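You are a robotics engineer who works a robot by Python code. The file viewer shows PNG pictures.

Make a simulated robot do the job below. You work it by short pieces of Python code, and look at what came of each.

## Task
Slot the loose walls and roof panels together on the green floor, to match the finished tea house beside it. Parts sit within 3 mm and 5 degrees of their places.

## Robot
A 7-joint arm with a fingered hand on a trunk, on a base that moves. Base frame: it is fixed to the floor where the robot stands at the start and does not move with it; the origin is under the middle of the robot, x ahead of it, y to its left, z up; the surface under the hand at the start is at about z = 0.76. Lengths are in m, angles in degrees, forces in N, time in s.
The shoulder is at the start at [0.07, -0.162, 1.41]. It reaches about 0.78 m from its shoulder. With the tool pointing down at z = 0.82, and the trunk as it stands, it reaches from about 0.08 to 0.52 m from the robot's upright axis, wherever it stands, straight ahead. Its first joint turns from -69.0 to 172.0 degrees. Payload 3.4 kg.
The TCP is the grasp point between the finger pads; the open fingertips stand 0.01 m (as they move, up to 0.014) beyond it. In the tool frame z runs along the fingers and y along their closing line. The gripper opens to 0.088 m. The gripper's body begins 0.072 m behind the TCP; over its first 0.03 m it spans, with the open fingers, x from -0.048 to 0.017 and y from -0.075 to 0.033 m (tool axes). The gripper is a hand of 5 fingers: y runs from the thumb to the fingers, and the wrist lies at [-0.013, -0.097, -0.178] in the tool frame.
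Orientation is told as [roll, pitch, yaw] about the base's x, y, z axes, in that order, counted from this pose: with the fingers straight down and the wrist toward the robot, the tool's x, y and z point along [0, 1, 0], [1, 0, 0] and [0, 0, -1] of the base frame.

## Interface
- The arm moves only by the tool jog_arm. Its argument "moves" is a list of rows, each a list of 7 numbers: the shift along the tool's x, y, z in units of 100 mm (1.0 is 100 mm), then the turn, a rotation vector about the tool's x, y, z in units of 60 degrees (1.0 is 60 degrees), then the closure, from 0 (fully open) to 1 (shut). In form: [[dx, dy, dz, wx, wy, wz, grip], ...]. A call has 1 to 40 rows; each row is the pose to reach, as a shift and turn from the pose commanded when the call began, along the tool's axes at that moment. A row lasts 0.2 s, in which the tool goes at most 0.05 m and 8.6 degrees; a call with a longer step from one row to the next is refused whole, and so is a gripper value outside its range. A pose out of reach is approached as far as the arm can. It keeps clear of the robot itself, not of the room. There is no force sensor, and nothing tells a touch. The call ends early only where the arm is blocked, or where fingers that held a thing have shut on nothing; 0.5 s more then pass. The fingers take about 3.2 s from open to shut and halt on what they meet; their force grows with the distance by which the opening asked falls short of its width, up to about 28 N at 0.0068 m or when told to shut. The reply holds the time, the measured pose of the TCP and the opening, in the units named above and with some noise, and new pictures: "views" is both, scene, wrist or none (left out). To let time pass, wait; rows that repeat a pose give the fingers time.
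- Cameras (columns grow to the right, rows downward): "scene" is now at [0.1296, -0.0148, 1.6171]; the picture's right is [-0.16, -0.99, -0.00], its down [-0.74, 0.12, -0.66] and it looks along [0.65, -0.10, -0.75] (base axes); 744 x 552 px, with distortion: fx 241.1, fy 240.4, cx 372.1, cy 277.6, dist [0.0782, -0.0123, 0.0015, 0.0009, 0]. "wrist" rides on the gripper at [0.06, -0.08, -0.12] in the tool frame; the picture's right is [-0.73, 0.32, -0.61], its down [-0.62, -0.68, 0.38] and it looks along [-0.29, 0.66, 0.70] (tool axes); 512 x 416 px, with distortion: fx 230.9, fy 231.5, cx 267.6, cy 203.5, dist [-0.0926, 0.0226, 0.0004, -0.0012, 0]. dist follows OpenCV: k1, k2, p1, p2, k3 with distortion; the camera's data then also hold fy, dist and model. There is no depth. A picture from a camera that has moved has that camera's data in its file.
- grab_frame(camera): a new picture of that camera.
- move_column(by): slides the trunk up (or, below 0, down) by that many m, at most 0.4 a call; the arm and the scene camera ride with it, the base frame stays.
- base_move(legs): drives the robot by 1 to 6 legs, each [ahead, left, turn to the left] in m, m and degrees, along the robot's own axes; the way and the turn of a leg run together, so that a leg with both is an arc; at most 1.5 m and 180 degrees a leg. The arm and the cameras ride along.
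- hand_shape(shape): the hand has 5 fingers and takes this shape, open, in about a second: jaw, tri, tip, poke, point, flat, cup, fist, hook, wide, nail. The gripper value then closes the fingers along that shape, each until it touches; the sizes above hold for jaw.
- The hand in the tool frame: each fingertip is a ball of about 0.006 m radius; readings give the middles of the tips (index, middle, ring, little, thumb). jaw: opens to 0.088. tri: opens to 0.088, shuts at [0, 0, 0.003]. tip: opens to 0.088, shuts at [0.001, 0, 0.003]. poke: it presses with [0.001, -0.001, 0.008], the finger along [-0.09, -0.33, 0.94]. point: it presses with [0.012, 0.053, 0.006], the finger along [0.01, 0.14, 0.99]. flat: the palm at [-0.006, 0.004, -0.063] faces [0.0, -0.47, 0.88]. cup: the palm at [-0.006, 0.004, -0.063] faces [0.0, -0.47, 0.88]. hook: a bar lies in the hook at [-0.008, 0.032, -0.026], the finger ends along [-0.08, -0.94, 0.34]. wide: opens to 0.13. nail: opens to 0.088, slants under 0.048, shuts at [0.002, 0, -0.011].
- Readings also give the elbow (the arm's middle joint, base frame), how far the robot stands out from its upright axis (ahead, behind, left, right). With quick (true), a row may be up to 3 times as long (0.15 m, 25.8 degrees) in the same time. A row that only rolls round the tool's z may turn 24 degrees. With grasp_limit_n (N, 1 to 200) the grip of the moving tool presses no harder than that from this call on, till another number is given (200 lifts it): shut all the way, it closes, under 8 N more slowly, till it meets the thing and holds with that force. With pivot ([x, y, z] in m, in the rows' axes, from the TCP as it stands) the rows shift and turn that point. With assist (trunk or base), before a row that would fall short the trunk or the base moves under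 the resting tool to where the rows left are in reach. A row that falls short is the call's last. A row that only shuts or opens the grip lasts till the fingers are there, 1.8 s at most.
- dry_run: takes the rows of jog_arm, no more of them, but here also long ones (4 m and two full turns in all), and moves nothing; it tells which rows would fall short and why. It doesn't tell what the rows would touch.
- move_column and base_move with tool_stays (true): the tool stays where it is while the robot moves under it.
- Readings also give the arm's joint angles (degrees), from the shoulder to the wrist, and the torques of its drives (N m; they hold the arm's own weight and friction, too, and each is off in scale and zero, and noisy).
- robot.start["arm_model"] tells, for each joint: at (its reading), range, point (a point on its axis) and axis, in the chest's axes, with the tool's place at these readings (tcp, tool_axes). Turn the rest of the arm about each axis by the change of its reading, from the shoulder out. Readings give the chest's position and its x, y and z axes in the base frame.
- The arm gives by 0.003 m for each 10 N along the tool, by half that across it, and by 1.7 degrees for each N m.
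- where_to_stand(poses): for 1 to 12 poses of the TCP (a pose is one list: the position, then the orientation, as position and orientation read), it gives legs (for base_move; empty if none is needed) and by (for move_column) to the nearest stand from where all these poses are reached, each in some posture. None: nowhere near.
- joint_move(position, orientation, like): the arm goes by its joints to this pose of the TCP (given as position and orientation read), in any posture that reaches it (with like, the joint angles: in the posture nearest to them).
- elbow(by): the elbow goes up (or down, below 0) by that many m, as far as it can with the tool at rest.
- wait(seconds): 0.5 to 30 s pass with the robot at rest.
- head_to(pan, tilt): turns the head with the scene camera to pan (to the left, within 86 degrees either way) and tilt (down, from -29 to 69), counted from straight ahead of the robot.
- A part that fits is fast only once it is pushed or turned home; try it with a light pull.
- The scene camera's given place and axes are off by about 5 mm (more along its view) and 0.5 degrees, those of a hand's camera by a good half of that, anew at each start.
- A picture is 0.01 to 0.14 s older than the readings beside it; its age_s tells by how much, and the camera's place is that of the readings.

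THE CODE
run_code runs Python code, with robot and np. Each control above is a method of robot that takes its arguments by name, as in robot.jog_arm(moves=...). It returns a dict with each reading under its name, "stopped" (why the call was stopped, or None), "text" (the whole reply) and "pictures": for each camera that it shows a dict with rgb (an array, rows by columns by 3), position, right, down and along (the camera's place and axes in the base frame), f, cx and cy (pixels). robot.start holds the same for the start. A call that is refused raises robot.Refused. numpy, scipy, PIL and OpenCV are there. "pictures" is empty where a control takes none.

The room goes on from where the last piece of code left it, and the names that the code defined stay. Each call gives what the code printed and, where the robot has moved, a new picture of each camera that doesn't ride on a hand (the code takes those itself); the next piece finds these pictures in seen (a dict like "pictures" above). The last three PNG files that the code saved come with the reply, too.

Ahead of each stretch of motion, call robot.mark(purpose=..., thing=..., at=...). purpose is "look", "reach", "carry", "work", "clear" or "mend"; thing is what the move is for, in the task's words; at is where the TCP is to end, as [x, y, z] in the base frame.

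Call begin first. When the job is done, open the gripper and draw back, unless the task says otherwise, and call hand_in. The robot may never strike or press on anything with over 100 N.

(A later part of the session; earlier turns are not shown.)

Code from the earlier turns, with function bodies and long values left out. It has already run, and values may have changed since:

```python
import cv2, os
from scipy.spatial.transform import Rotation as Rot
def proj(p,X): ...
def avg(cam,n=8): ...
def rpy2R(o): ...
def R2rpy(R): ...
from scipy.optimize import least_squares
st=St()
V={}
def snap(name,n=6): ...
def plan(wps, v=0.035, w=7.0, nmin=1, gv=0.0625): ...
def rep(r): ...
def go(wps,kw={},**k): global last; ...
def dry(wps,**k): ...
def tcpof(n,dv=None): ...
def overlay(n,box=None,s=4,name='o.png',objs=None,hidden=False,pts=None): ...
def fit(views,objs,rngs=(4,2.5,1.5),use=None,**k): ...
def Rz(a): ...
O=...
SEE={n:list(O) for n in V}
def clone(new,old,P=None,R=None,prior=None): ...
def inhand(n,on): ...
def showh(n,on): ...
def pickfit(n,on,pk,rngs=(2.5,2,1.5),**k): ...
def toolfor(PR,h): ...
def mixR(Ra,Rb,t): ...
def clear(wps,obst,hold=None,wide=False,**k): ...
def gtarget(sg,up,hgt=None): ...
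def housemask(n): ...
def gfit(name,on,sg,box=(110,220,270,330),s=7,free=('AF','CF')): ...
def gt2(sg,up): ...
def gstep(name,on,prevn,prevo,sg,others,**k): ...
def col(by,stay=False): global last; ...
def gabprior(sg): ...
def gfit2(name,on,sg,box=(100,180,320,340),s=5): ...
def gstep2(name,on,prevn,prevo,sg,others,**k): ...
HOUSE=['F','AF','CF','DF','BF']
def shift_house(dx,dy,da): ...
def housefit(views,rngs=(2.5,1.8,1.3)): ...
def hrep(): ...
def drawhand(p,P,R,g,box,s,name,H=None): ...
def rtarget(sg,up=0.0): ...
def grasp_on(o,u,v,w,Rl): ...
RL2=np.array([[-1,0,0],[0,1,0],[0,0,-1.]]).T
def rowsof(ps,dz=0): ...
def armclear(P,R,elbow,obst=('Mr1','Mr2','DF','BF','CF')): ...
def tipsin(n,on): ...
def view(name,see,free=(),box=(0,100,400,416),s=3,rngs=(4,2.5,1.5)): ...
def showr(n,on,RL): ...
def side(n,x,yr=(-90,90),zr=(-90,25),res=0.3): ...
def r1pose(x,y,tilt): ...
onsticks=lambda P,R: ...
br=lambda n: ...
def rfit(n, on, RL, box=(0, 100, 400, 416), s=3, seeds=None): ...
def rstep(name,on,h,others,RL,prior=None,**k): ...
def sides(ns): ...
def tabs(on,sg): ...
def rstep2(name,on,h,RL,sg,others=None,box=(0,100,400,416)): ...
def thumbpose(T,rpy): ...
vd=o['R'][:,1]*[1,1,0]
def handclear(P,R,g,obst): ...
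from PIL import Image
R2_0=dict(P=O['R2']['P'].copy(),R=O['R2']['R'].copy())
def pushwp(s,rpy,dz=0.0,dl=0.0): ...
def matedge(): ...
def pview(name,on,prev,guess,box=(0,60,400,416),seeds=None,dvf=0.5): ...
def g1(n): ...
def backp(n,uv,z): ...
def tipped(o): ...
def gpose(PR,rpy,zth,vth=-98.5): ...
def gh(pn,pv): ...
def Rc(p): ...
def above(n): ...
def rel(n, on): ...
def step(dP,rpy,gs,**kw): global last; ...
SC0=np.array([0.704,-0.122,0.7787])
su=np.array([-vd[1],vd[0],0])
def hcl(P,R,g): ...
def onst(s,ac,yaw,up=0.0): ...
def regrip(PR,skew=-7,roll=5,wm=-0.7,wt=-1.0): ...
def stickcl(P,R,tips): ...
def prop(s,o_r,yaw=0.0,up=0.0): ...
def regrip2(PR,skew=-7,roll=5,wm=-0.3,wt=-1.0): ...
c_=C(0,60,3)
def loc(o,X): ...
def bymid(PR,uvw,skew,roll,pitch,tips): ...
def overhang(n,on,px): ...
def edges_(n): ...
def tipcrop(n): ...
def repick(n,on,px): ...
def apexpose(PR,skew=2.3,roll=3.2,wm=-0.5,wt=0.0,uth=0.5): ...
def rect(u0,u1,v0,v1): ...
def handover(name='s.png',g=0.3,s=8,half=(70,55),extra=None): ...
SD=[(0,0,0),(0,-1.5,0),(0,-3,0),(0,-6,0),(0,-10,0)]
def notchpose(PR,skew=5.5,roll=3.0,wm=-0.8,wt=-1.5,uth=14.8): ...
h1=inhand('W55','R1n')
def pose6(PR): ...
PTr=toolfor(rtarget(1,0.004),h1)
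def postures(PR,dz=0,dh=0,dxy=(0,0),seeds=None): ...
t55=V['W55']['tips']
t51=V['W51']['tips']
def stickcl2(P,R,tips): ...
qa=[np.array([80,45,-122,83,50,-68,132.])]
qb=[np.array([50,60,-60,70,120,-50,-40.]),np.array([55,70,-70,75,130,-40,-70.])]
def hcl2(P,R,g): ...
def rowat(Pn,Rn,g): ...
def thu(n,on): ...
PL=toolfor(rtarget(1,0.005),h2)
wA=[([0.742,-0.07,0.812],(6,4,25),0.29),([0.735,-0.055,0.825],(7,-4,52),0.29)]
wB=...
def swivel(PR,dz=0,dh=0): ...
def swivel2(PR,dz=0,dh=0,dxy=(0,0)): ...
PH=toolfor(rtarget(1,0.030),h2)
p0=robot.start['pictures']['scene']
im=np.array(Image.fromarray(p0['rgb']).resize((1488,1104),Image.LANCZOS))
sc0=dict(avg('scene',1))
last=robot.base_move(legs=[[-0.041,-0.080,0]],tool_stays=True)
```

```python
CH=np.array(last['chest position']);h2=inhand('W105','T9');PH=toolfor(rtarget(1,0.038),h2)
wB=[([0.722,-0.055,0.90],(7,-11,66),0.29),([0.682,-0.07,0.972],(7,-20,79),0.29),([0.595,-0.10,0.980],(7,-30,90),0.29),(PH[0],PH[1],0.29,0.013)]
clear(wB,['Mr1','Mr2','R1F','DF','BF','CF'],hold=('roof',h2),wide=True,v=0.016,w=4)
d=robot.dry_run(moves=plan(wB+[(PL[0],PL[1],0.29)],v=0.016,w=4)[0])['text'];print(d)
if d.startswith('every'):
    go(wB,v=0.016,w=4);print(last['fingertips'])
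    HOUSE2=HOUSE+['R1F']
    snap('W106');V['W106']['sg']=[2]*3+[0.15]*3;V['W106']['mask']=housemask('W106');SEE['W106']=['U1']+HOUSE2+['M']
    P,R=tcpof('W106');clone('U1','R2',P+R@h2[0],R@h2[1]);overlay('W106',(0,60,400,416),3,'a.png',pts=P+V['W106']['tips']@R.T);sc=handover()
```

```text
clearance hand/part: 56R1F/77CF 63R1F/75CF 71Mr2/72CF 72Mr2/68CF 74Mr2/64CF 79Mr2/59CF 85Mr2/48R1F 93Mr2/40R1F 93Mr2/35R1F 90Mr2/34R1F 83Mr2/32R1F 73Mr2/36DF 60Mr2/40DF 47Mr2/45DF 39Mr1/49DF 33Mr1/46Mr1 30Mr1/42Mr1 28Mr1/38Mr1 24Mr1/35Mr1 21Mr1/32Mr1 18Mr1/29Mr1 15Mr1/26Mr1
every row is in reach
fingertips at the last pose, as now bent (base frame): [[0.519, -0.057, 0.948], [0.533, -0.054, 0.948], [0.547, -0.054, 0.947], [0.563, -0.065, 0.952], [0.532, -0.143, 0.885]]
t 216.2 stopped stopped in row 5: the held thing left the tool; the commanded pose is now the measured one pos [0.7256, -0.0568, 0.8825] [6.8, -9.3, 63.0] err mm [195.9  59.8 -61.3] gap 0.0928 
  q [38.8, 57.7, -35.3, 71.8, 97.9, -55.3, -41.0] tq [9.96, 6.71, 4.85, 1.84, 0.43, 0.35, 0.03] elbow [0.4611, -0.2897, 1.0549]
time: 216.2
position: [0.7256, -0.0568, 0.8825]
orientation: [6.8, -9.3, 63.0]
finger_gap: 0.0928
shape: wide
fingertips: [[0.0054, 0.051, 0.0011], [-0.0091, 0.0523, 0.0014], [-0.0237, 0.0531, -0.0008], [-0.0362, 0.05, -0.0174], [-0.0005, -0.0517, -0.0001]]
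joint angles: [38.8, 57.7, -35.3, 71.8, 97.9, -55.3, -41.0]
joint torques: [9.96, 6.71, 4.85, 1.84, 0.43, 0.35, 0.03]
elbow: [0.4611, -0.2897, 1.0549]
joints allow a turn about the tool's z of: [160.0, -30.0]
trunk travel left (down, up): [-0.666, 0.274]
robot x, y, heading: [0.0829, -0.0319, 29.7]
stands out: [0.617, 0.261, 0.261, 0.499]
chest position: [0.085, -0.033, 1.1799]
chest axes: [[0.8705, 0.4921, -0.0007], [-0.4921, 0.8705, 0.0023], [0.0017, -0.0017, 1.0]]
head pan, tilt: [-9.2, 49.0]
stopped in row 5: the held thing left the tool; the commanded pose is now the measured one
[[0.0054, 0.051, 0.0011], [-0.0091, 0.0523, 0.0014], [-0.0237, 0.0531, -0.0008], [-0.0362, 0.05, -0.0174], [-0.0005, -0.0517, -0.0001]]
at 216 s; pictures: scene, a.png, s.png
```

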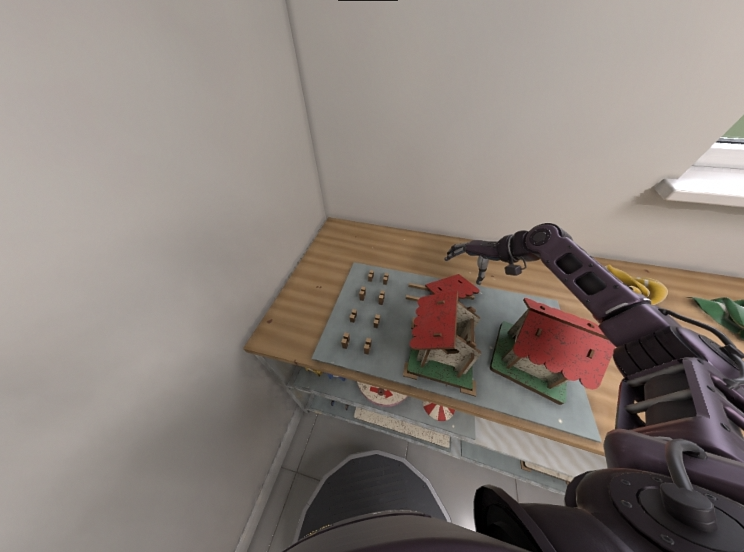

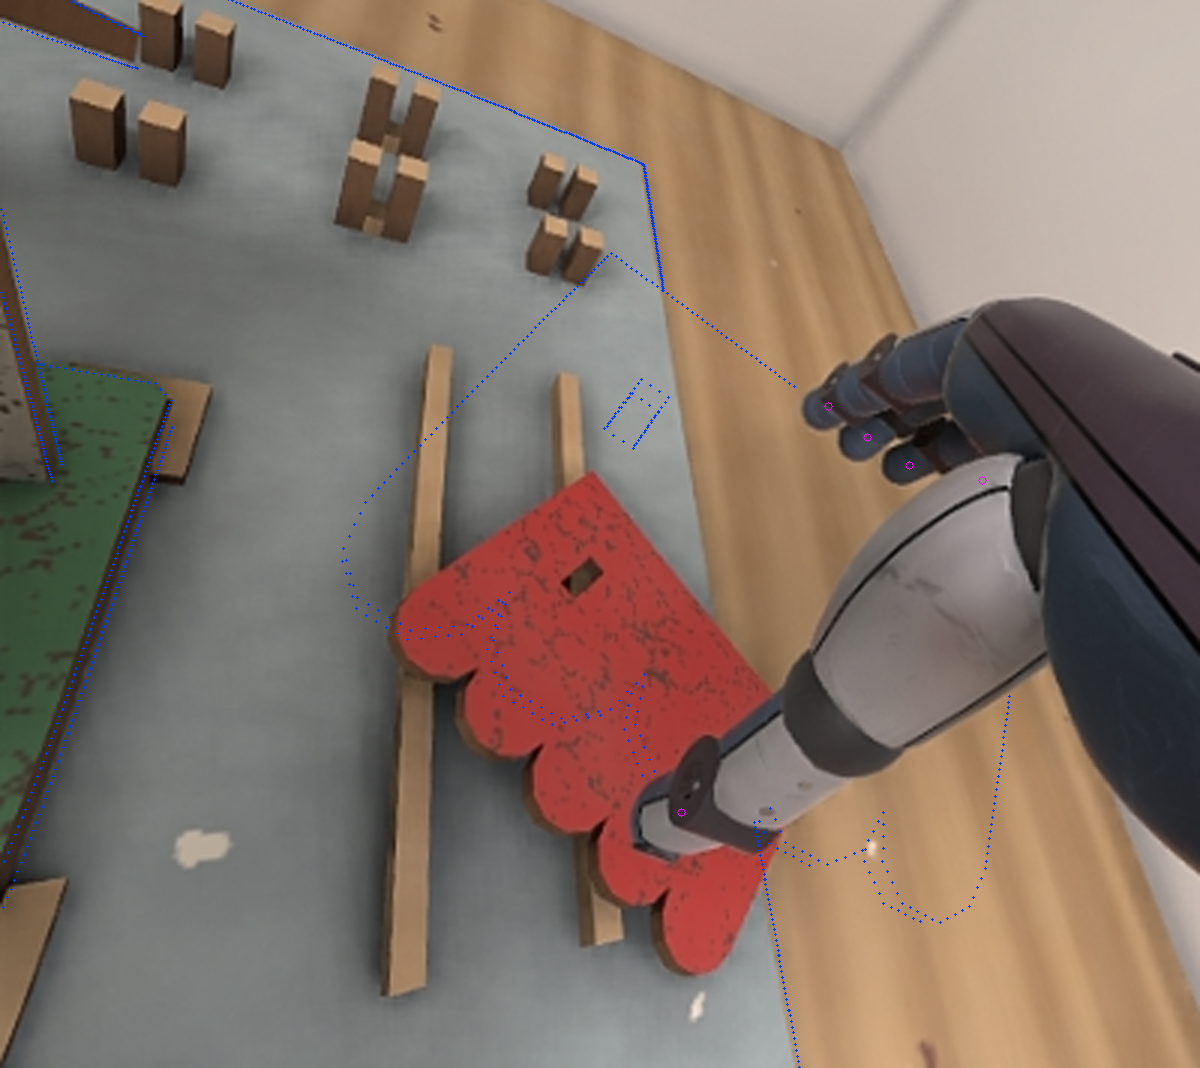

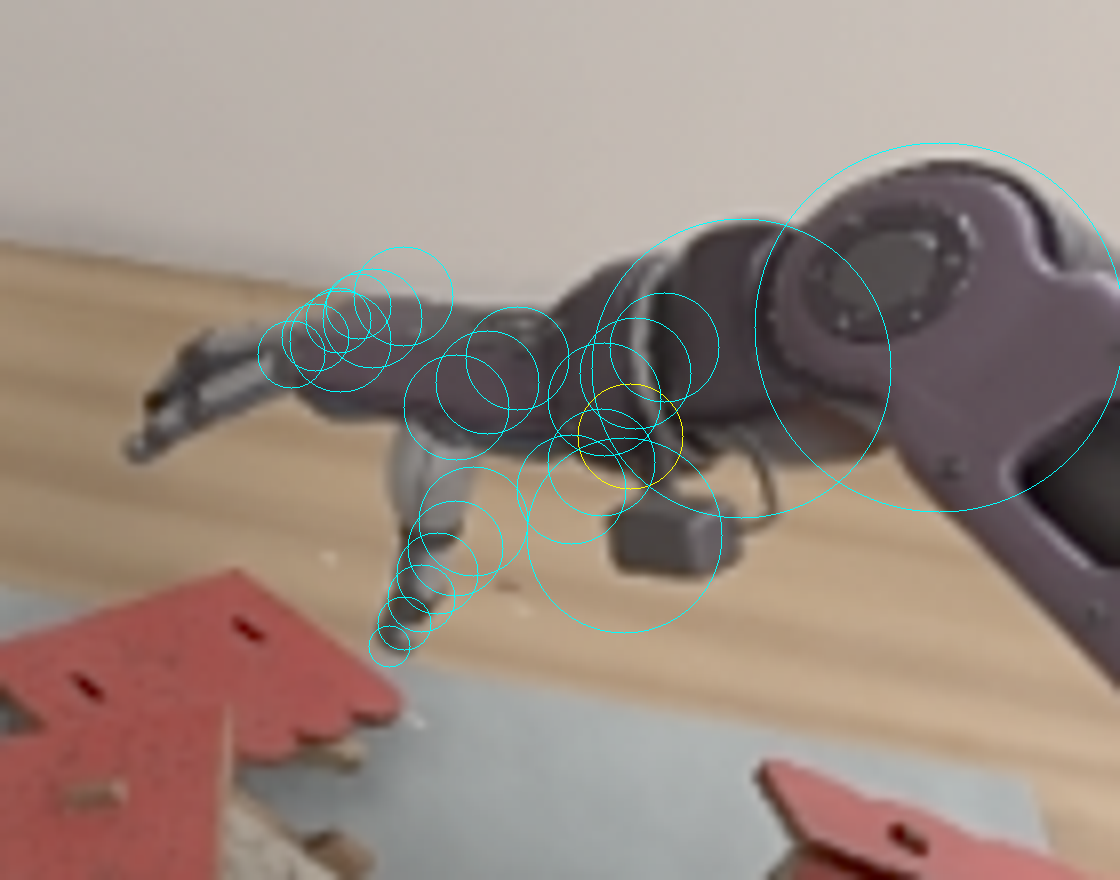

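```python
st.P,st.R=np.array(last['position']),rpy2R(last['orientation']);V['W106']['cmdP']=st.P.copy()
clone('U1','R2',*onst(60,35,45))
SEE['W106']=['U1']+HOUSE2+['M'];fit(['W106'],[],rngs=(3,2),use=['F','M','DF']);print(V['W106']['dv'])
pickfit('W106','U1',[((-70.3,0,3),c_(593,472)),((-42.2,-83.6,3),c_(478,668)),((-14.06,-83.6,3),c_(543,743)),((14.06,-83.6,3),c_(605,820)),((42.2,-83.6,3),c_(668,892)),((-45.8,-27.2,3),c_(590,557)),((-38.5,-44,3),c_(575,597)),((56.2,-97.6,3),c_(672,953))],rngs=(4,2.5,1.5))
rfit('W106','U1',RL2,box=(0,60,400,416),seeds=[(0,0,0),(1.5,0,0),(-1.5,0,0),(0,1.5,0),(0,-1.5,0)])
def where(on):
    o=O[on];cm=o['P']+o['R']@np.array([0,-0.0474,0]);d=cm-SC0
    print('CoM s %.1f across %.1f z %.1f yaw %.1f normal'%(d@su*1000,d@vd*1000,d[2]*1000,np.degrees(np.arctan2(o['R'][1,1],o['R'][0,1]))),o['R'][:,2].round(3))
    for u,v in[(-70.3,0),(70.3,0),(68,-91),(-68,-91),(0,0),(0,-97.6)]:
        d=o['P']+o['R']@np.array([u,v,-3.03])/1000-SC0;print('  ',(u,v),'s %.0f across %.0f above mat %.1f'%(d@su*1000,d@vd*1000,d[2]*1000+12))
where('U1')
```

```text
[ 0.9007 -0.2114 -0.6364 -0.0333 -0.0382 -0.055 ]
{('W106', 'U1'): (59, 0.06), ('W106', 'F'): (39, 0.08), ('W106', 'AF'): (16, 0.07), ('W106', 'R1F'): (16, 0.16), ('W106', 'M'): (11, 0.02)}
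U1 [770.1 -17.2 771.8] [ 8.5   9.01 48.36] sd [0.19 0.42 0.37 0.17 0.23 0.13]
in hand [-34.25  36.85 115.17] [105.37  15.33  12.39]
score 48.1 (59, 0.07)
U1 [770.1 -17.2 771.8] [ 8.5   9.01 48.35] sd [0.19 0.42 0.37 0.17 0.23 0.13]
in hand [-34.25  36.85 115.17] [16.13  1.81 16.98]
tips in U1 frame [[-40.9, -30.0, 110.5], [-27.4, -24.6, 111.6], [-13.6, -20.4, 115.0], [-0.6, -24.3, 131.0], [-5.2, -122.9, 84.4]]
true-cmd [ 0.8  -0.49  0.11]
CoM s 66.3 across 41.2 z 0.5 yaw 48.4 normal [0.213 0.018 0.977]
   (-70.3, 0) s 150 across 28 above mat 12.4
   (70.3, 0) s 46 across 121 above mat -8.1
   (68, -91) s -13 across 54 above mat 6.4
   (-68, -91) s 87 across -36 above mat 26.3
   (0, 0) s 98 across 75 above mat 2.1
   (0, -97.6) s 32 across 4 above mat 17.4
at 216 s; pictures: a.png
```

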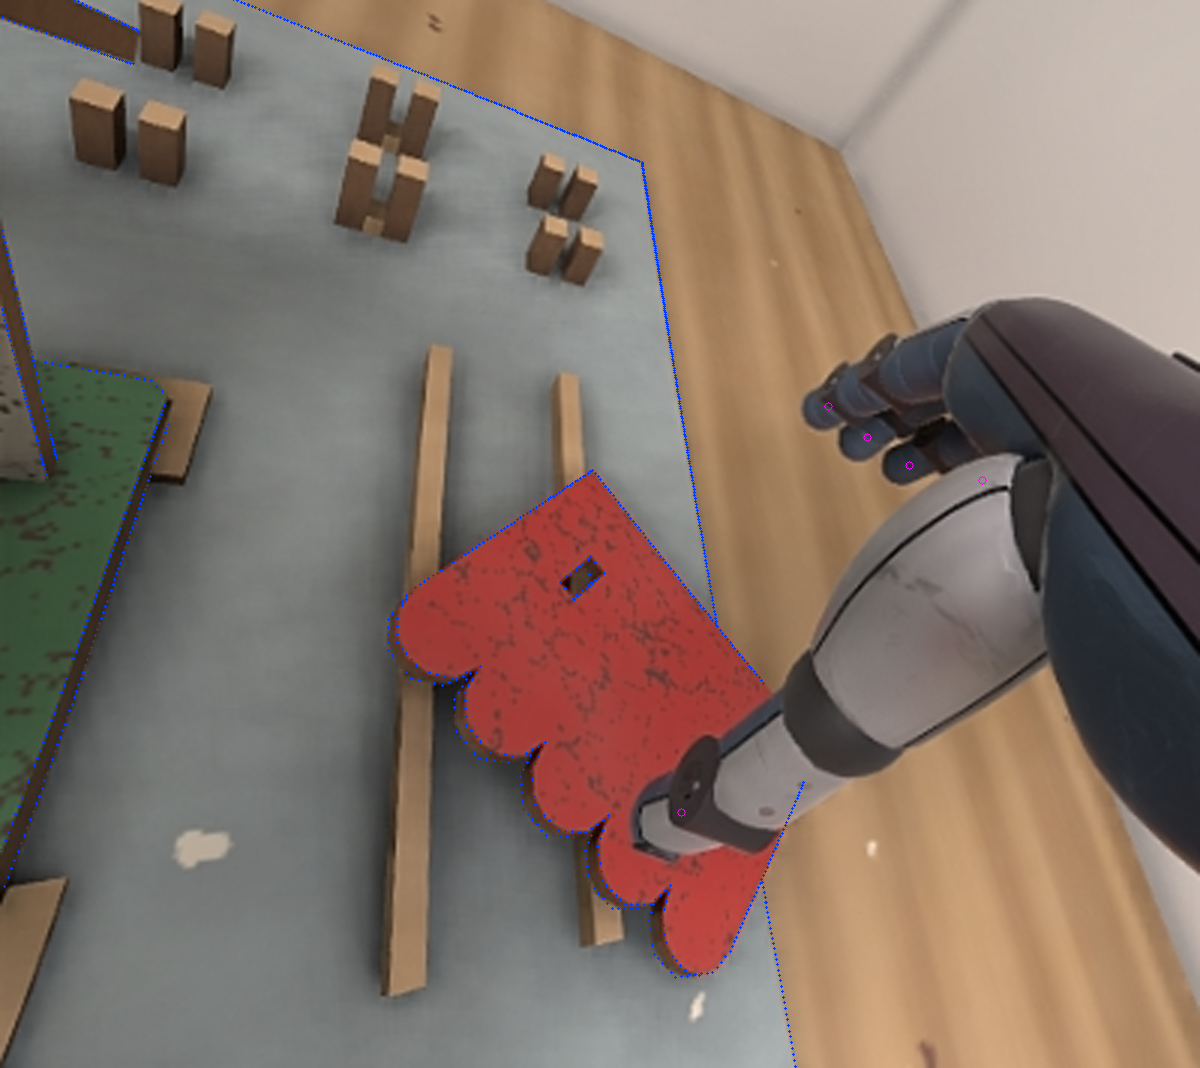

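```python
CH=np.array(last['chest position']);CA=np.array(last['chest axes']).T
def handpts(g,wide=False):
    hw=(0.071 if wide else 0.05)*(1-g)+0.006*g;S=[]
    for t in np.linspace(0,1,6):
        for x in ([0.007,-0.008,-0.023,-0.036] if wide else [0.007,-0.008]): S.append([x,hw+(0.03-hw)*t*t+0.008*np.sin(np.pi*t),0.003-0.075*t-(0.016*(1-t) if x<-0.03 else 0),0.006+0.005*t])
        S.append([0,-hw+(-0.040+hw)*t,0.003-0.06*t,0.007+0.01*t])
    for x in(-0.032,-0.015,0.003):
        for y,z in[(0.02,-0.08),(-0.02,-0.09),(-0.045,-0.108),(0.02,-0.05)]: S.append([x,y,z,0.016])
    S+=[[0.06,-0.086,-0.128,0.020],[-0.013,-0.097,-0.178,0.043],[-0.013,-0.052,-0.125,0.032],[-0.013,-0.07,-0.148,0.033]]
    return np.array(S)
sc=handover()
qp=[np.array([25,105,-48,130,80,-62,146.])]
GR=toolfor(onst(32,5,102),h1);PHr=toolfor(rtarget(1,0.04),h1)
def marg(PR,seeds,**k):
    p=postures(PR,seeds=seeds,**k);return (p[0][0],p[0][3]) if p else None
for y in(-0.032,0.055,0.10):
  for hd in(-30,-10,10,30):
    print(y,hd,[(dz,marg(GR,qa,dz=dz,dh=hd-29.7,dxy=(0,y+0.032)),marg(PTr,qp,dz=dz,dh=hd-29.7,dxy=(0,y+0.032))) for dz in(0,0.07)])
for yaw in(95,102,110,120):
    PR=onst(35,5,yaw);R_=PR[1]@Rz(0)@RL2;A_=(PR[0]+PR[1]@np.array([-13,-46.5,8])/1000,R_);print(yaw,marg(A_,qb),hcl2(*A_,0.25))
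```

```text
-0.032 -30 [(0, None, (16, 146)), (0.07, None, (16, 146))]
-0.032 -10 [(0, None, (15, 146)), (0.07, None, (14, 146))]
-0.032 10 [(0, (6, 13), (7, 146)), (0.07, None, (7, 146))]
-0.032 30 [(0, (7, 25), (2, 146)), (0.07, (12, 24), (7, 146))]
0.055 -30 [(0, None, (22, 146)), (0.07, None, (22, 146))]
0.055 -10 [(0, None, (20, 146)), (0.07, None, (20, 146))]
0.055 10 [(0, (10, 17), (12, 146)), (0.07, (15, 17), (16, 146))]
0.055 30 [(0, (9, 24), (13, 146)), (0.07, (15, 26), (18, 146))]
0.1 -30 [(0, None, (22, 146)), (0.07, None, (23, 146))]
0.1 -10 [(0, None, (19, 146)), (0.07, None, (21, 146))]
0.1 10 [(0, (11, 18), (10, 146)), (0.07, (17, 19), (16, 146))]
0.1 30 [(0, (10, 23), (16, 146)), (0.07, (17, 26), (21, 146))]
95 (23, 35) (0, 'Mr2', [60, -86, -128, 20])
102 (17, 40) (-2, 'Mr2', [60, -86, -128, 20])
110 (10, 45) (2, 'Mr2', [60, -86, -128, 20])
120 None (11, 'Mr2', [60, -86, -128, 20])
at 216 s; pictures: s.png
```

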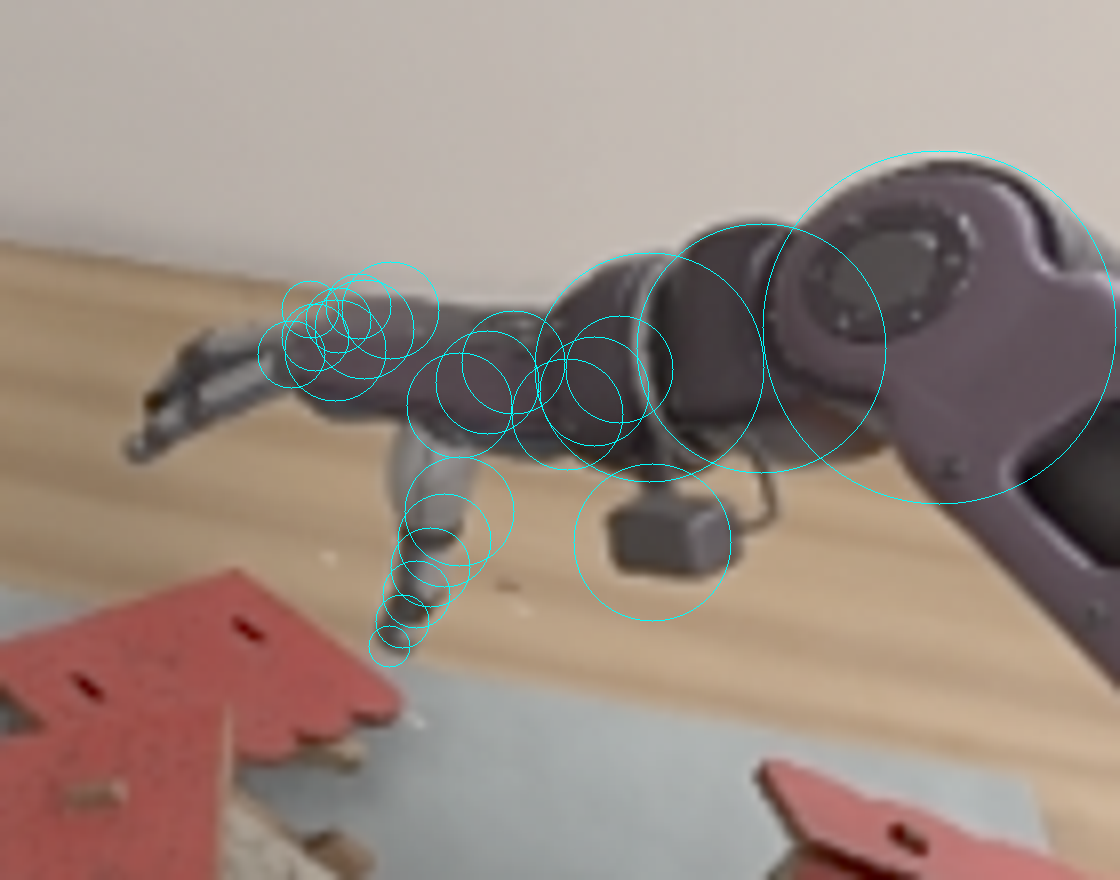

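```python
o=O['U1'];tn2=np.array([[5.2,51.2,1.8],[-9,51,2.4],[-22.6,50.2,-0.6],[-36,45.5,-14],[0,-50.8,1.2]])/1000
def lowpose(o,skew=0.5,hi=9.3,hm=9.3,wt=0.5):
    def mk(x):
        R=o['R']@Rz(skew)@Rot.from_euler('yx',x,degrees=True).as_matrix()@RL2;return o['P']+o['R']@np.array([-13.1,-97.6,wt])/1000-R@tn2[4],R
    e=R2_0['P']+R2_0['R']@np.array([0,9.2,0])/1000;vv=R2_0['R'][:,1];b=o['P']-o['R'][:,2]*0.00303;zm=(b+((e-b)@vv)/(o['R'][:,1]@vv)*o['R'][:,1])[2]
    def f(x):
        P,R=mk(x);return ((P+tn2[:2]@R.T)[:,2]-zm)*1000-[hi,hm]
    P,R=mk(least_squares(f,[0,0.]).x);print('zm',zm.round(4),((P+tn2@R.T-o['P'])@o['R']*1000).round(1).tolist(),P,R2rpy(R),hcl2(P,R,0.22));return P,R
G=lowpose(o);hh=(G[1].T@(o['P']-G[0]),G[1].T@o['R'])
for s in (50,56,62):
    PR=onst(s,6,103);R_=PR[1]@RL2;A_=(PR[0]+PR[1]@np.array([-13,-46.5,4])/1000,R_);print(s,A_[0],hcl2(*A_,0.25),marg(A_,qb),((A_[0]+tn2@R_.T-SC0)@vd*1000).round())
wps=[(G[0]+[0,0,0.035],mixR(st.R,G[1],0.9),0.215),(G[0]+[0,0,0.009],G[1],0.215,0.009)];dry(wps,v=0.016,w=4);clear(wps,['Mr2','R1F','DF','U1'],wide=True,v=0.016,w=4)
robot.mark(purpose='mend',thing='second roof panel',at=G[0].round(4).tolist())
go(wps,v=0.016,w=4);print(last['fingertips'])
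pview('W107','U2','U1',lambda n:(O['U1']['P'],O['U1']['R']));thu('W107','U2')
```

```text
zm 0.7667 [[-19.0, 4.4, 2.2], [-4.9, 4.2, 4.2], [7.9, 3.3, 9.7], [18.6, -1.8, 25.3], [-13.1, -97.6, 0.5]] [ 0.73   -0.0425  0.7843] [-2.3185  7.141  48.5811] (26, 'R1F', [60, -86, -128, 20])
50 [ 0.6926 -0.0737  0.7857] (9, 'Mr2', [60, -86, -128, 20]) (17, 37) [-19.  -5.   9.  23.  -0.]
56 [ 0.692  -0.0677  0.7857] (15, 'Mr2', [60, -86, -128, 20]) (18, 36) [-19.  -5.   9.  23.  -0.]
62 [ 0.6915 -0.0618  0.7857] (20, 'Mr2', [60, -86, -128, 20]) (18, 36) [-19.  -5.   9.  23.  -0.]
9 every row is in reach
fingertips at the last pose, as now bent (base frame): [[0.76, -0.001, 0.786], [0.772, -0.01, 0.785], [0.783, -0.018, 0.789], [0.792, -0.026, 0.807], [0.697, -0.081, 0.8]]
clearance hand/part: 68U1 60U1 51U1 40R1F 31R1F 21U1 14U1 8U1 6U1
t 218.3 stopped None pos [0.731, -0.0418, 0.7916] [-2.3, 6.8, 48.5] err mm [ 1.   0.7 -1.7] gap 0.1005 
  q [42.8, 48.9, -48.4, 69.1, 64.7, -52.0, -10.0] tq [10.32, 5.21, 4.26, 2.05, 0.04, 0.55, 0.02] elbow [0.4718, -0.2497, 1.0304]
[[0.005, 0.0559, -0.0017], [-0.0088, 0.0573, -0.0006], [-0.0227, 0.0577, -0.0042], [-0.0371, 0.0542, -0.0208], [-0.0004, -0.0569, -0.0021]]
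score 56.8 (75, 0.1)
U2 [769.8 -17.  770.2] [ 8.34  8.93 48.16] sd [0.71 0.71 0.72 0.12 0.17 0.11]
in hand [-11.94  46.52  16.49] [ 2.12 10.69  0.45]
tips in U2 frame [[-20.1, 8.6, 15.1], [-6.4, 10.1, 16.6], [6.6, 10.4, 22.7], [17.7, 6.4, 41.6], [-13.6, -104.1, 12.4]]
true-cmd [ 0.95  0.66 -1.75]
thumb at contact: true u -14.71 v -100.6 w 11.2
at 218 s; pictures: scene, a.png
```

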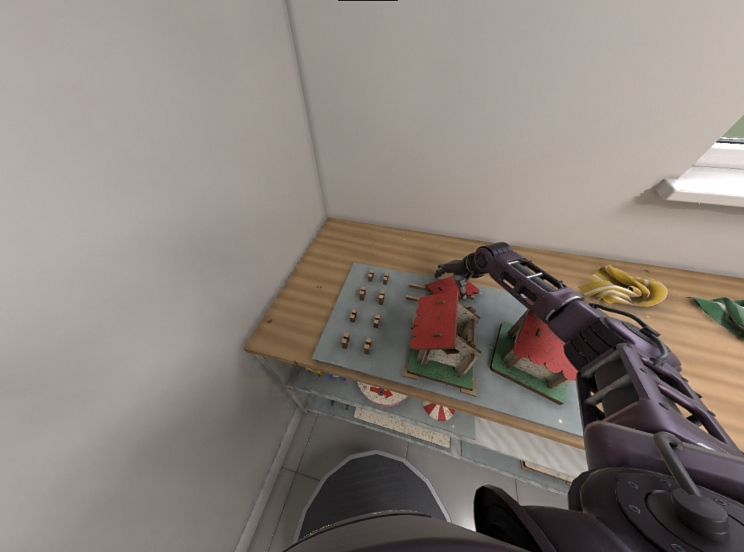

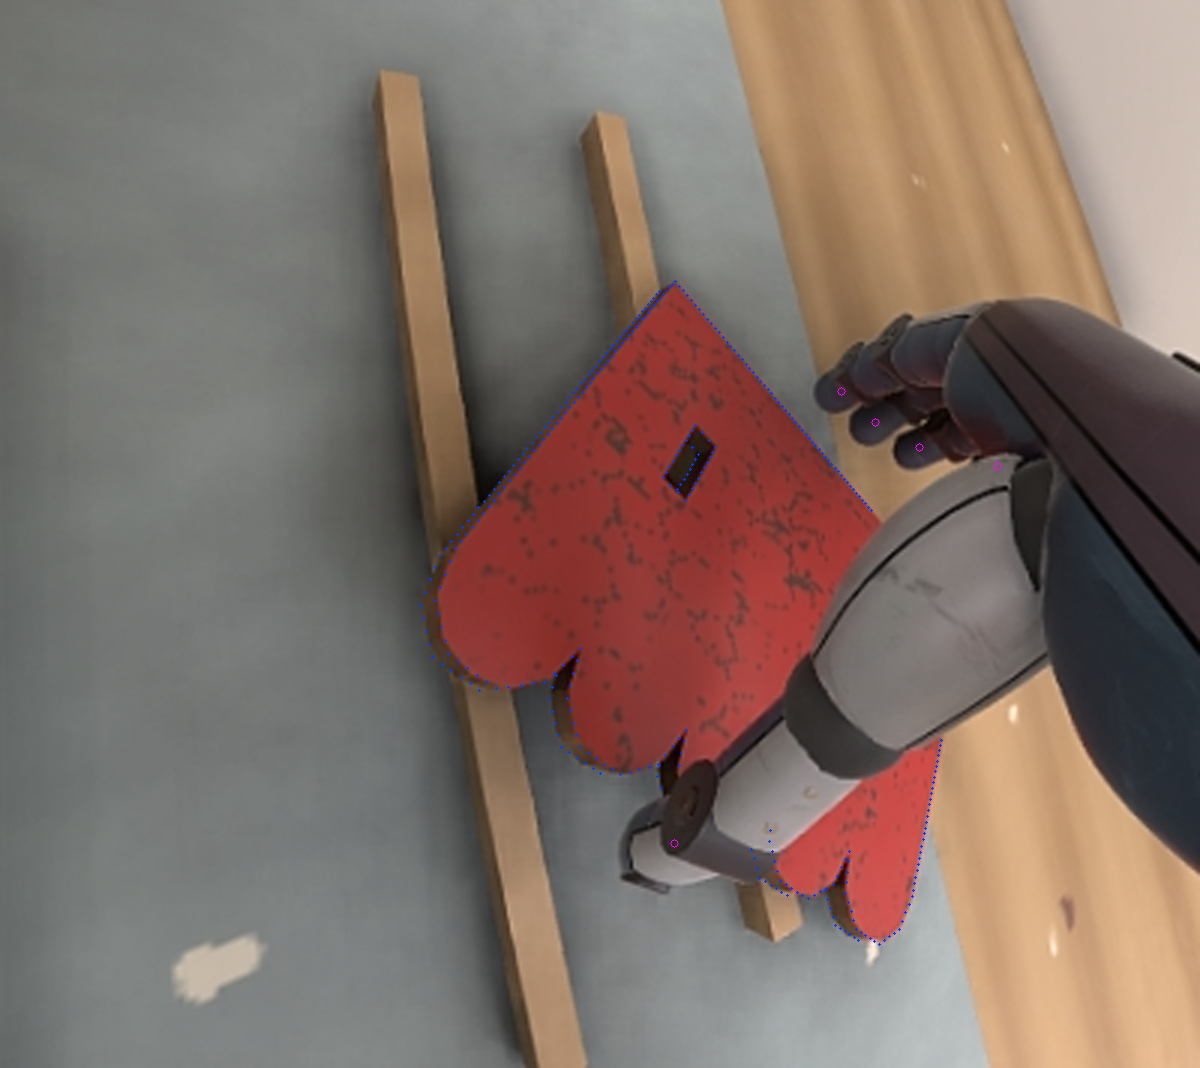

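```python
import inspect
print(st.P,R2rpy(st.R),st.g)
print(h1)
print(PTr)
```

```text
[ 0.73   -0.0425  0.7933] [-2.3185  7.141  48.5811] 0.215
(array([ 0.0032, -0.0472, -0.0021]), array([[ 0.9921,  0.1217,  0.0306],
       [ 0.1214, -0.9925,  0.0127],
       [ 0.0319, -0.0089, -0.9995]]))
(array([ 0.5277, -0.0942,  0.9142]), array([[ 0.9828,  0.1841, -0.0117],
       [ 0.1582, -0.8086,  0.5668],
       [ 0.0949, -0.5589, -0.8238]]))
at 218 s; pictures: none, as the robot has not moved
```

```python
from PIL import Image
a=robot.grab_frame(camera='scene')['pictures']['scene']['rgb']
b=robot.grab_frame(camera='wrist')['pictures']['wrist']['rgb']
Image.fromarray(np.asarray(a).astype('uint8')).resize((1488,1104),Image.LANCZOS).save('s.png')
Image.fromarray(np.asarray(b).astype('uint8')).resize((1280,1040),Image.LANCZOS).save('w.png')
```

```text
at 218 s; pictures: s.png, w.png
```

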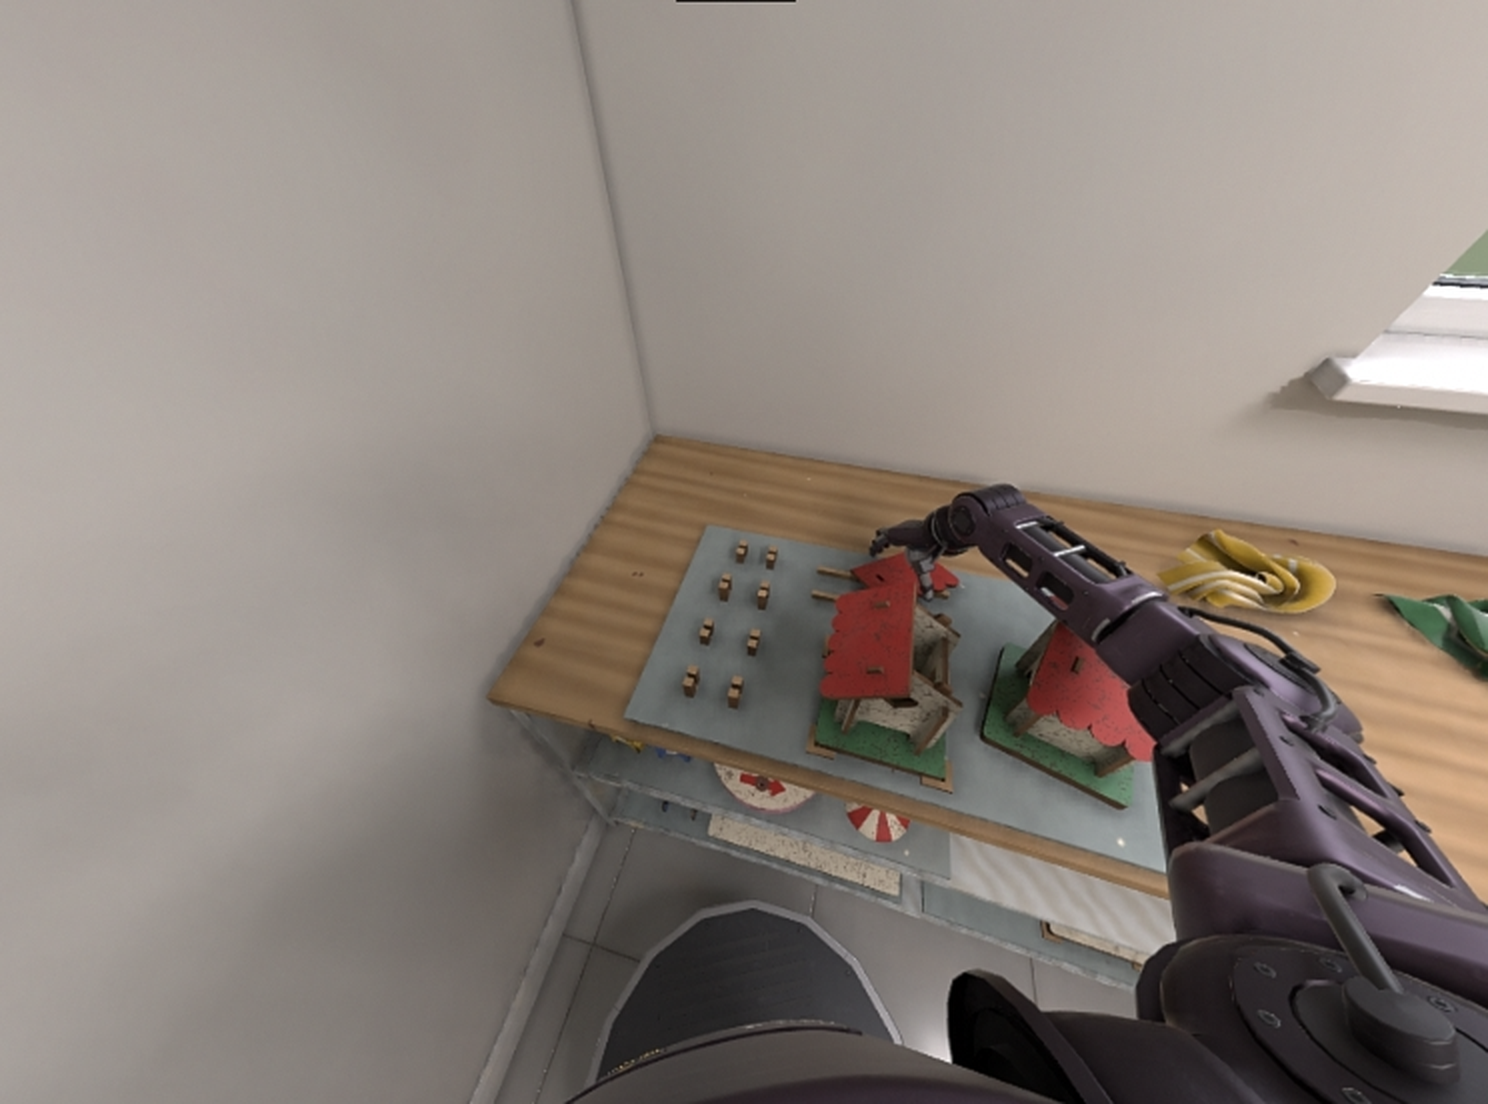

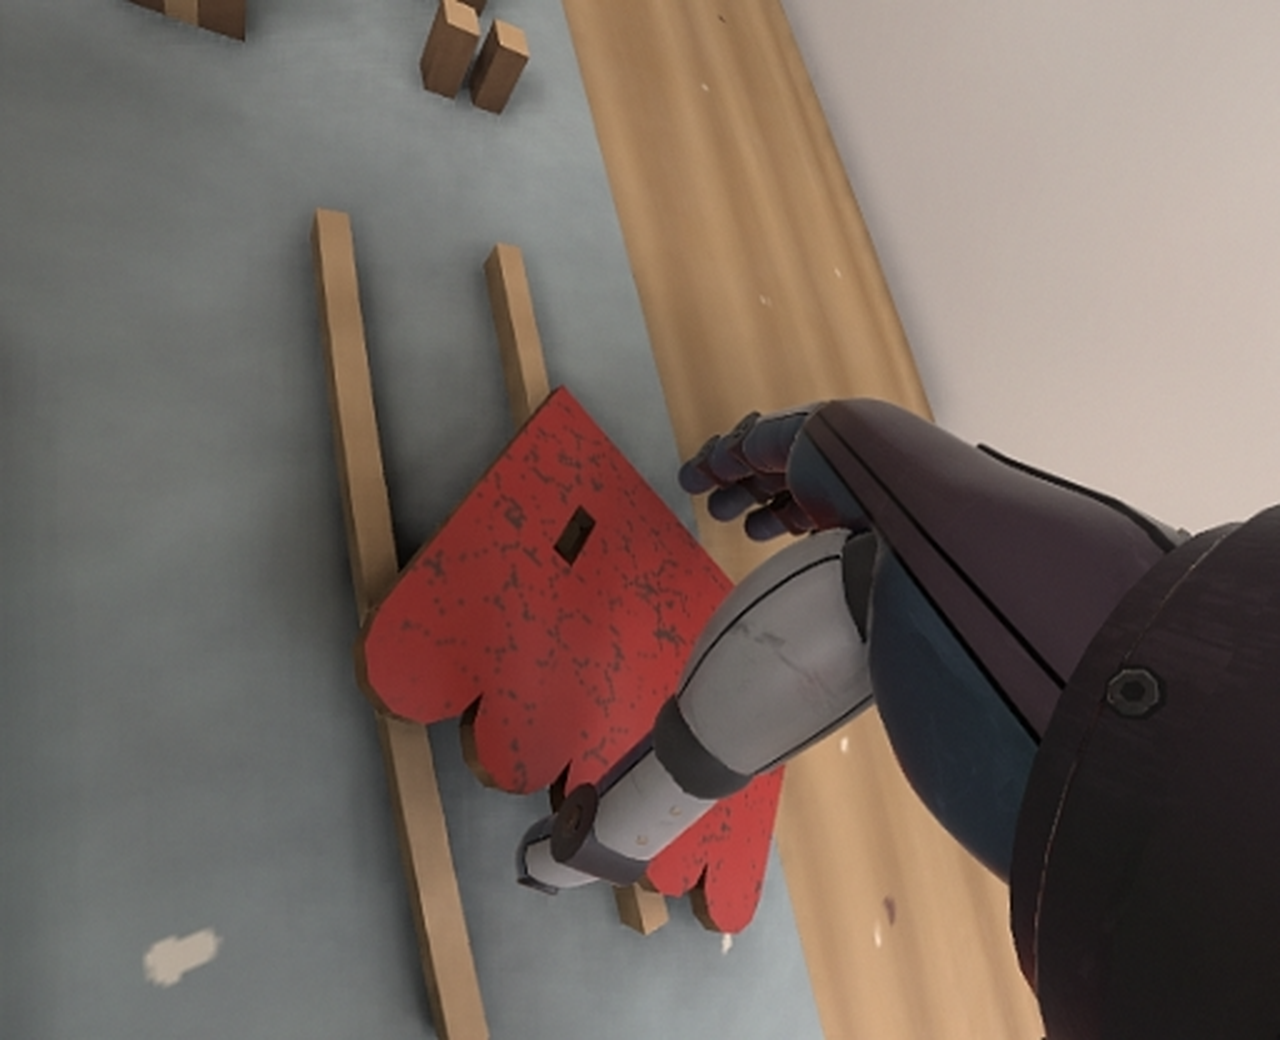

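```python
print(SC0,su,vd)
where('U2')
print(t55*1000,t51*1000,tn2*1000)
print(last['text'])
```

```text
[ 0.704  -0.122   0.7787] [-0.0911  0.9958  0.    ] [0.9958 0.0911 0.    ]
CoM s 66.7 across 40.8 z -1.1 yaw 48.2 normal [0.211 0.018 0.977]
   (-70.3, 0) s 151 across 28 above mat 10.6
   (70.3, 0) s 47 across 121 above mat -9.5
   (68, -91) s -13 across 53 above mat 4.9
   (-68, -91) s 88 across -36 above mat 24.4
   (0, 0) s 99 across 74 above mat 0.5
   (0, -97.6) s 33 across 4 above mat 15.7
[[  5.1  50.8   2.5]
 [ -8.6  53.4   1.9]
 [-22.6  46.4   0.2]
 [-35.1  44.5 -14. ]
 [ -0.3 -53.2  -0.4]] [[  4.5  57.6  -2.8]
 [ -9.2  61.5  -3.4]
 [-22.9  60.6  -5.7]
 [-35.8  56.2 -21.9]
 [ -0.7 -60.   -4. ]] [[  5.2  51.2   1.8]
 [ -9.   51.    2.4]
 [-22.6  50.2  -0.6]
 [-36.   45.5 -14. ]
 [  0.  -50.8   1.2]]
time: 218.3
position: [0.731, -0.0418, 0.7916]
orientation: [-2.3, 6.8, 48.5]
finger_gap: 0.1005
shape: wide
fingertips: [[0.005, 0.0559, -0.0017], [-0.0088, 0.0573, -0.0006], [-0.0227, 0.0577, -0.0042], [-0.0371, 0.0542, -0.0208], [-0.0004, -0.0569, -0.0021]]
joint angles: [42.8, 48.9, -48.4, 69.1, 64.7, -52.0, -10.0]
joint torques: [10.32, 5.21, 4.26, 2.05, 0.04, 0.55, 0.02]
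elbow: [0.4718, -0.2497, 1.0304]
joints allow a turn about the tool's z of: [70.0, -40.0]
trunk travel left (down, up): [-0.666, 0.274]
robot x, y, heading: [0.0829, -0.0319, 29.7]
stands out: [0.633, 0.261, 0.261, 0.455]
chest position: [0.085, -0.0327, 1.1799]
chest axes: [[0.8705, 0.4921, -0.0008], [-0.4921, 0.8705, 0.0021], [0.0017, -0.0015, 1.0]]
head pan, tilt: [-9.2, 49.0]
at 218 s; pictures: none, as the robot has not moved
```

```python
G=lowpose(O['U2'])
Pt,Rt=tcpof('W107')
print((G[0]-Pt)*1000,Rot.from_matrix(G[1]@Rt.T).as_rotvec(degrees=True))
Pn=st.P+(G[0]-Pt);Rn=G[1]@Rt.T@st.R
print(Pn,R2rpy(Rn))
print('stick clearance open/closed',stickcl2(G[0],G[1],np.array(last['fingertips'])),stickcl2(G[0],G[1],tn2))
for tp in (np.array(last['fingertips']),tn2):
    X=G[0]+tp@G[1].T;d=X-SC0
    print(np.c_[d@su,d@vd,d[:,2]+0.012].round(4)*1000)
print(armclear(G[0],G[1],last['elbow']))
hG=(G[1].T@(O['U2']['P']-G[0]),G[1].T@O['U2']['R'])
E=toolfor(onst(56,6,103),hG);print(E[0],R2rpy(E[1]),hcl2(E[0],E[1],0.285))
X=E[0]+tn2@E[1].T;d=X-SC0
print(np.c_[d@su,d@vd,d[:,2]+0.012].round(4)*1000)
```

```text
zm 0.7651 [[-19.0, 4.4, 2.2], [-4.9, 4.2, 4.2], [7.9, 3.3, 9.7], [18.6, -1.8, 25.2], [-13.1, -97.6, 0.5]] [ 0.7297 -0.0421  0.7827] [-2.3196  7.0662 48.3916] (26, 'R1F', [60, -86, -128, 20])
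[-1.348  -0.2853 -8.9243] [-0.2121  0.162  -0.106 ]
[ 0.7287 -0.0427  0.7844] [-2.3377  7.4072 48.4727]
stick clearance open/closed 6.0 10.0
[[119.   70.   10.6]
 [109.8  80.4   9.9]
 [100.4  90.4  14. ]
 [ 89.5  98.8  31.4]
 [ 38.6  -8.   25.1]]
[[115.6  66.2   7.7]
 [105.1  75.8   7.7]
 [ 95.   84.7  11.3]
 [ 83.6  91.4  25.7]
 [ 42.6  -4.   21. ]]
(20, 'Mr1')
[ 0.6913 -0.0683  0.785 ] [-10.7037  -1.815  103.5   ] (5, 'Mr2', [60, -86, -128, 20])
[[104.7 -19.8  17.2]
 [106.5  -5.9  19.2]
 [107.3   7.   24.7]
 [103.7  18.3  40.2]
 [  4.5  -0.2  15.5]]
at 218 s; pictures: none, as the robot has not moved
```

```python
robot.mark(purpose='mend',thing='second roof panel',at=Pn.tolist())
go([(Pn,Rn,0.215)],v=0.005)
pview('W108','U3','W107',lambda n:(O['U2']['P'],O['U2']['R']),seeds=SD)
rel('W108','U3');where('U3')
G2=lowpose(O['U3']);Pt,Rt=tcpof('W108');print((G2[0]-Pt)*1000,Rot.from_matrix(G2[1]@Rt.T).as_rotvec(degrees=True))
```

```text
t 219.2 stopped None pos [0.7295, -0.0421, 0.7847] [-2.6, 7.0, 48.6] err mm [0.8 0.6 0.3] gap 0.1005 
  q [42.2, 48.3, -48.7, 68.4, 64.0, -51.2, -10.0] tq [10.31, 5.3, 4.21, 1.84, -0.05, 0.54, 0.03] elbow [0.4722, -0.2437, 1.0284]
score 58.3 (81, 0.09)
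U3 [770.1 -17.2 772.1] [ 8.42  8.89 48.25] sd [0.71 0.71 0.72 0.12 0.16 0.1 ]
in hand [-13.6   46.73   7.54] [ 1.88 11.07  0.44]
tips in U3 frame [[-20.1, 8.8, 5.8], [-6.4, 10.3, 7.4], [6.6, 10.6, 13.6], [17.5, 6.6, 32.5], [-13.7, -103.9, 3.6]]
true-cmd [0.8  0.65 0.28]
bias 0.26 edge at v 14.0 above [21.2 20.5 24.7 42.2 26.7] when shut [17.4 18.2 22.1 36.6 22.9] corner 21.2
CoM s 66.4 across 41.1 z 0.8 yaw 48.3 normal [0.211 0.017 0.977]
   (-70.3, 0) s 150 across 28 above mat 12.6
   (70.3, 0) s 46 across 121 above mat -7.7
   (68, -91) s -13 across 54 above mat 6.7
   (-68, -91) s 87 across -36 above mat 26.4
   (0, 0) s 98 across 75 above mat 2.5
   (0, -97.6) s 33 across 4 above mat 17.6
zm 0.7671 [[-19.0, 4.4, 2.2], [-4.9, 4.2, 4.3], [7.9, 3.3, 9.7], [18.6, -1.8, 25.2], [-13.1, -97.6, 0.5]] [ 0.73   -0.0424  0.7846] [-2.3205  7.0016 48.4797] (26, 'R1F', [60, -86, -128, 20])
[ 0.4776 -0.2492 -0.0888] [ 0.1825  0.209  -0.1544]
at 219 s; pictures: scene, a.png
```

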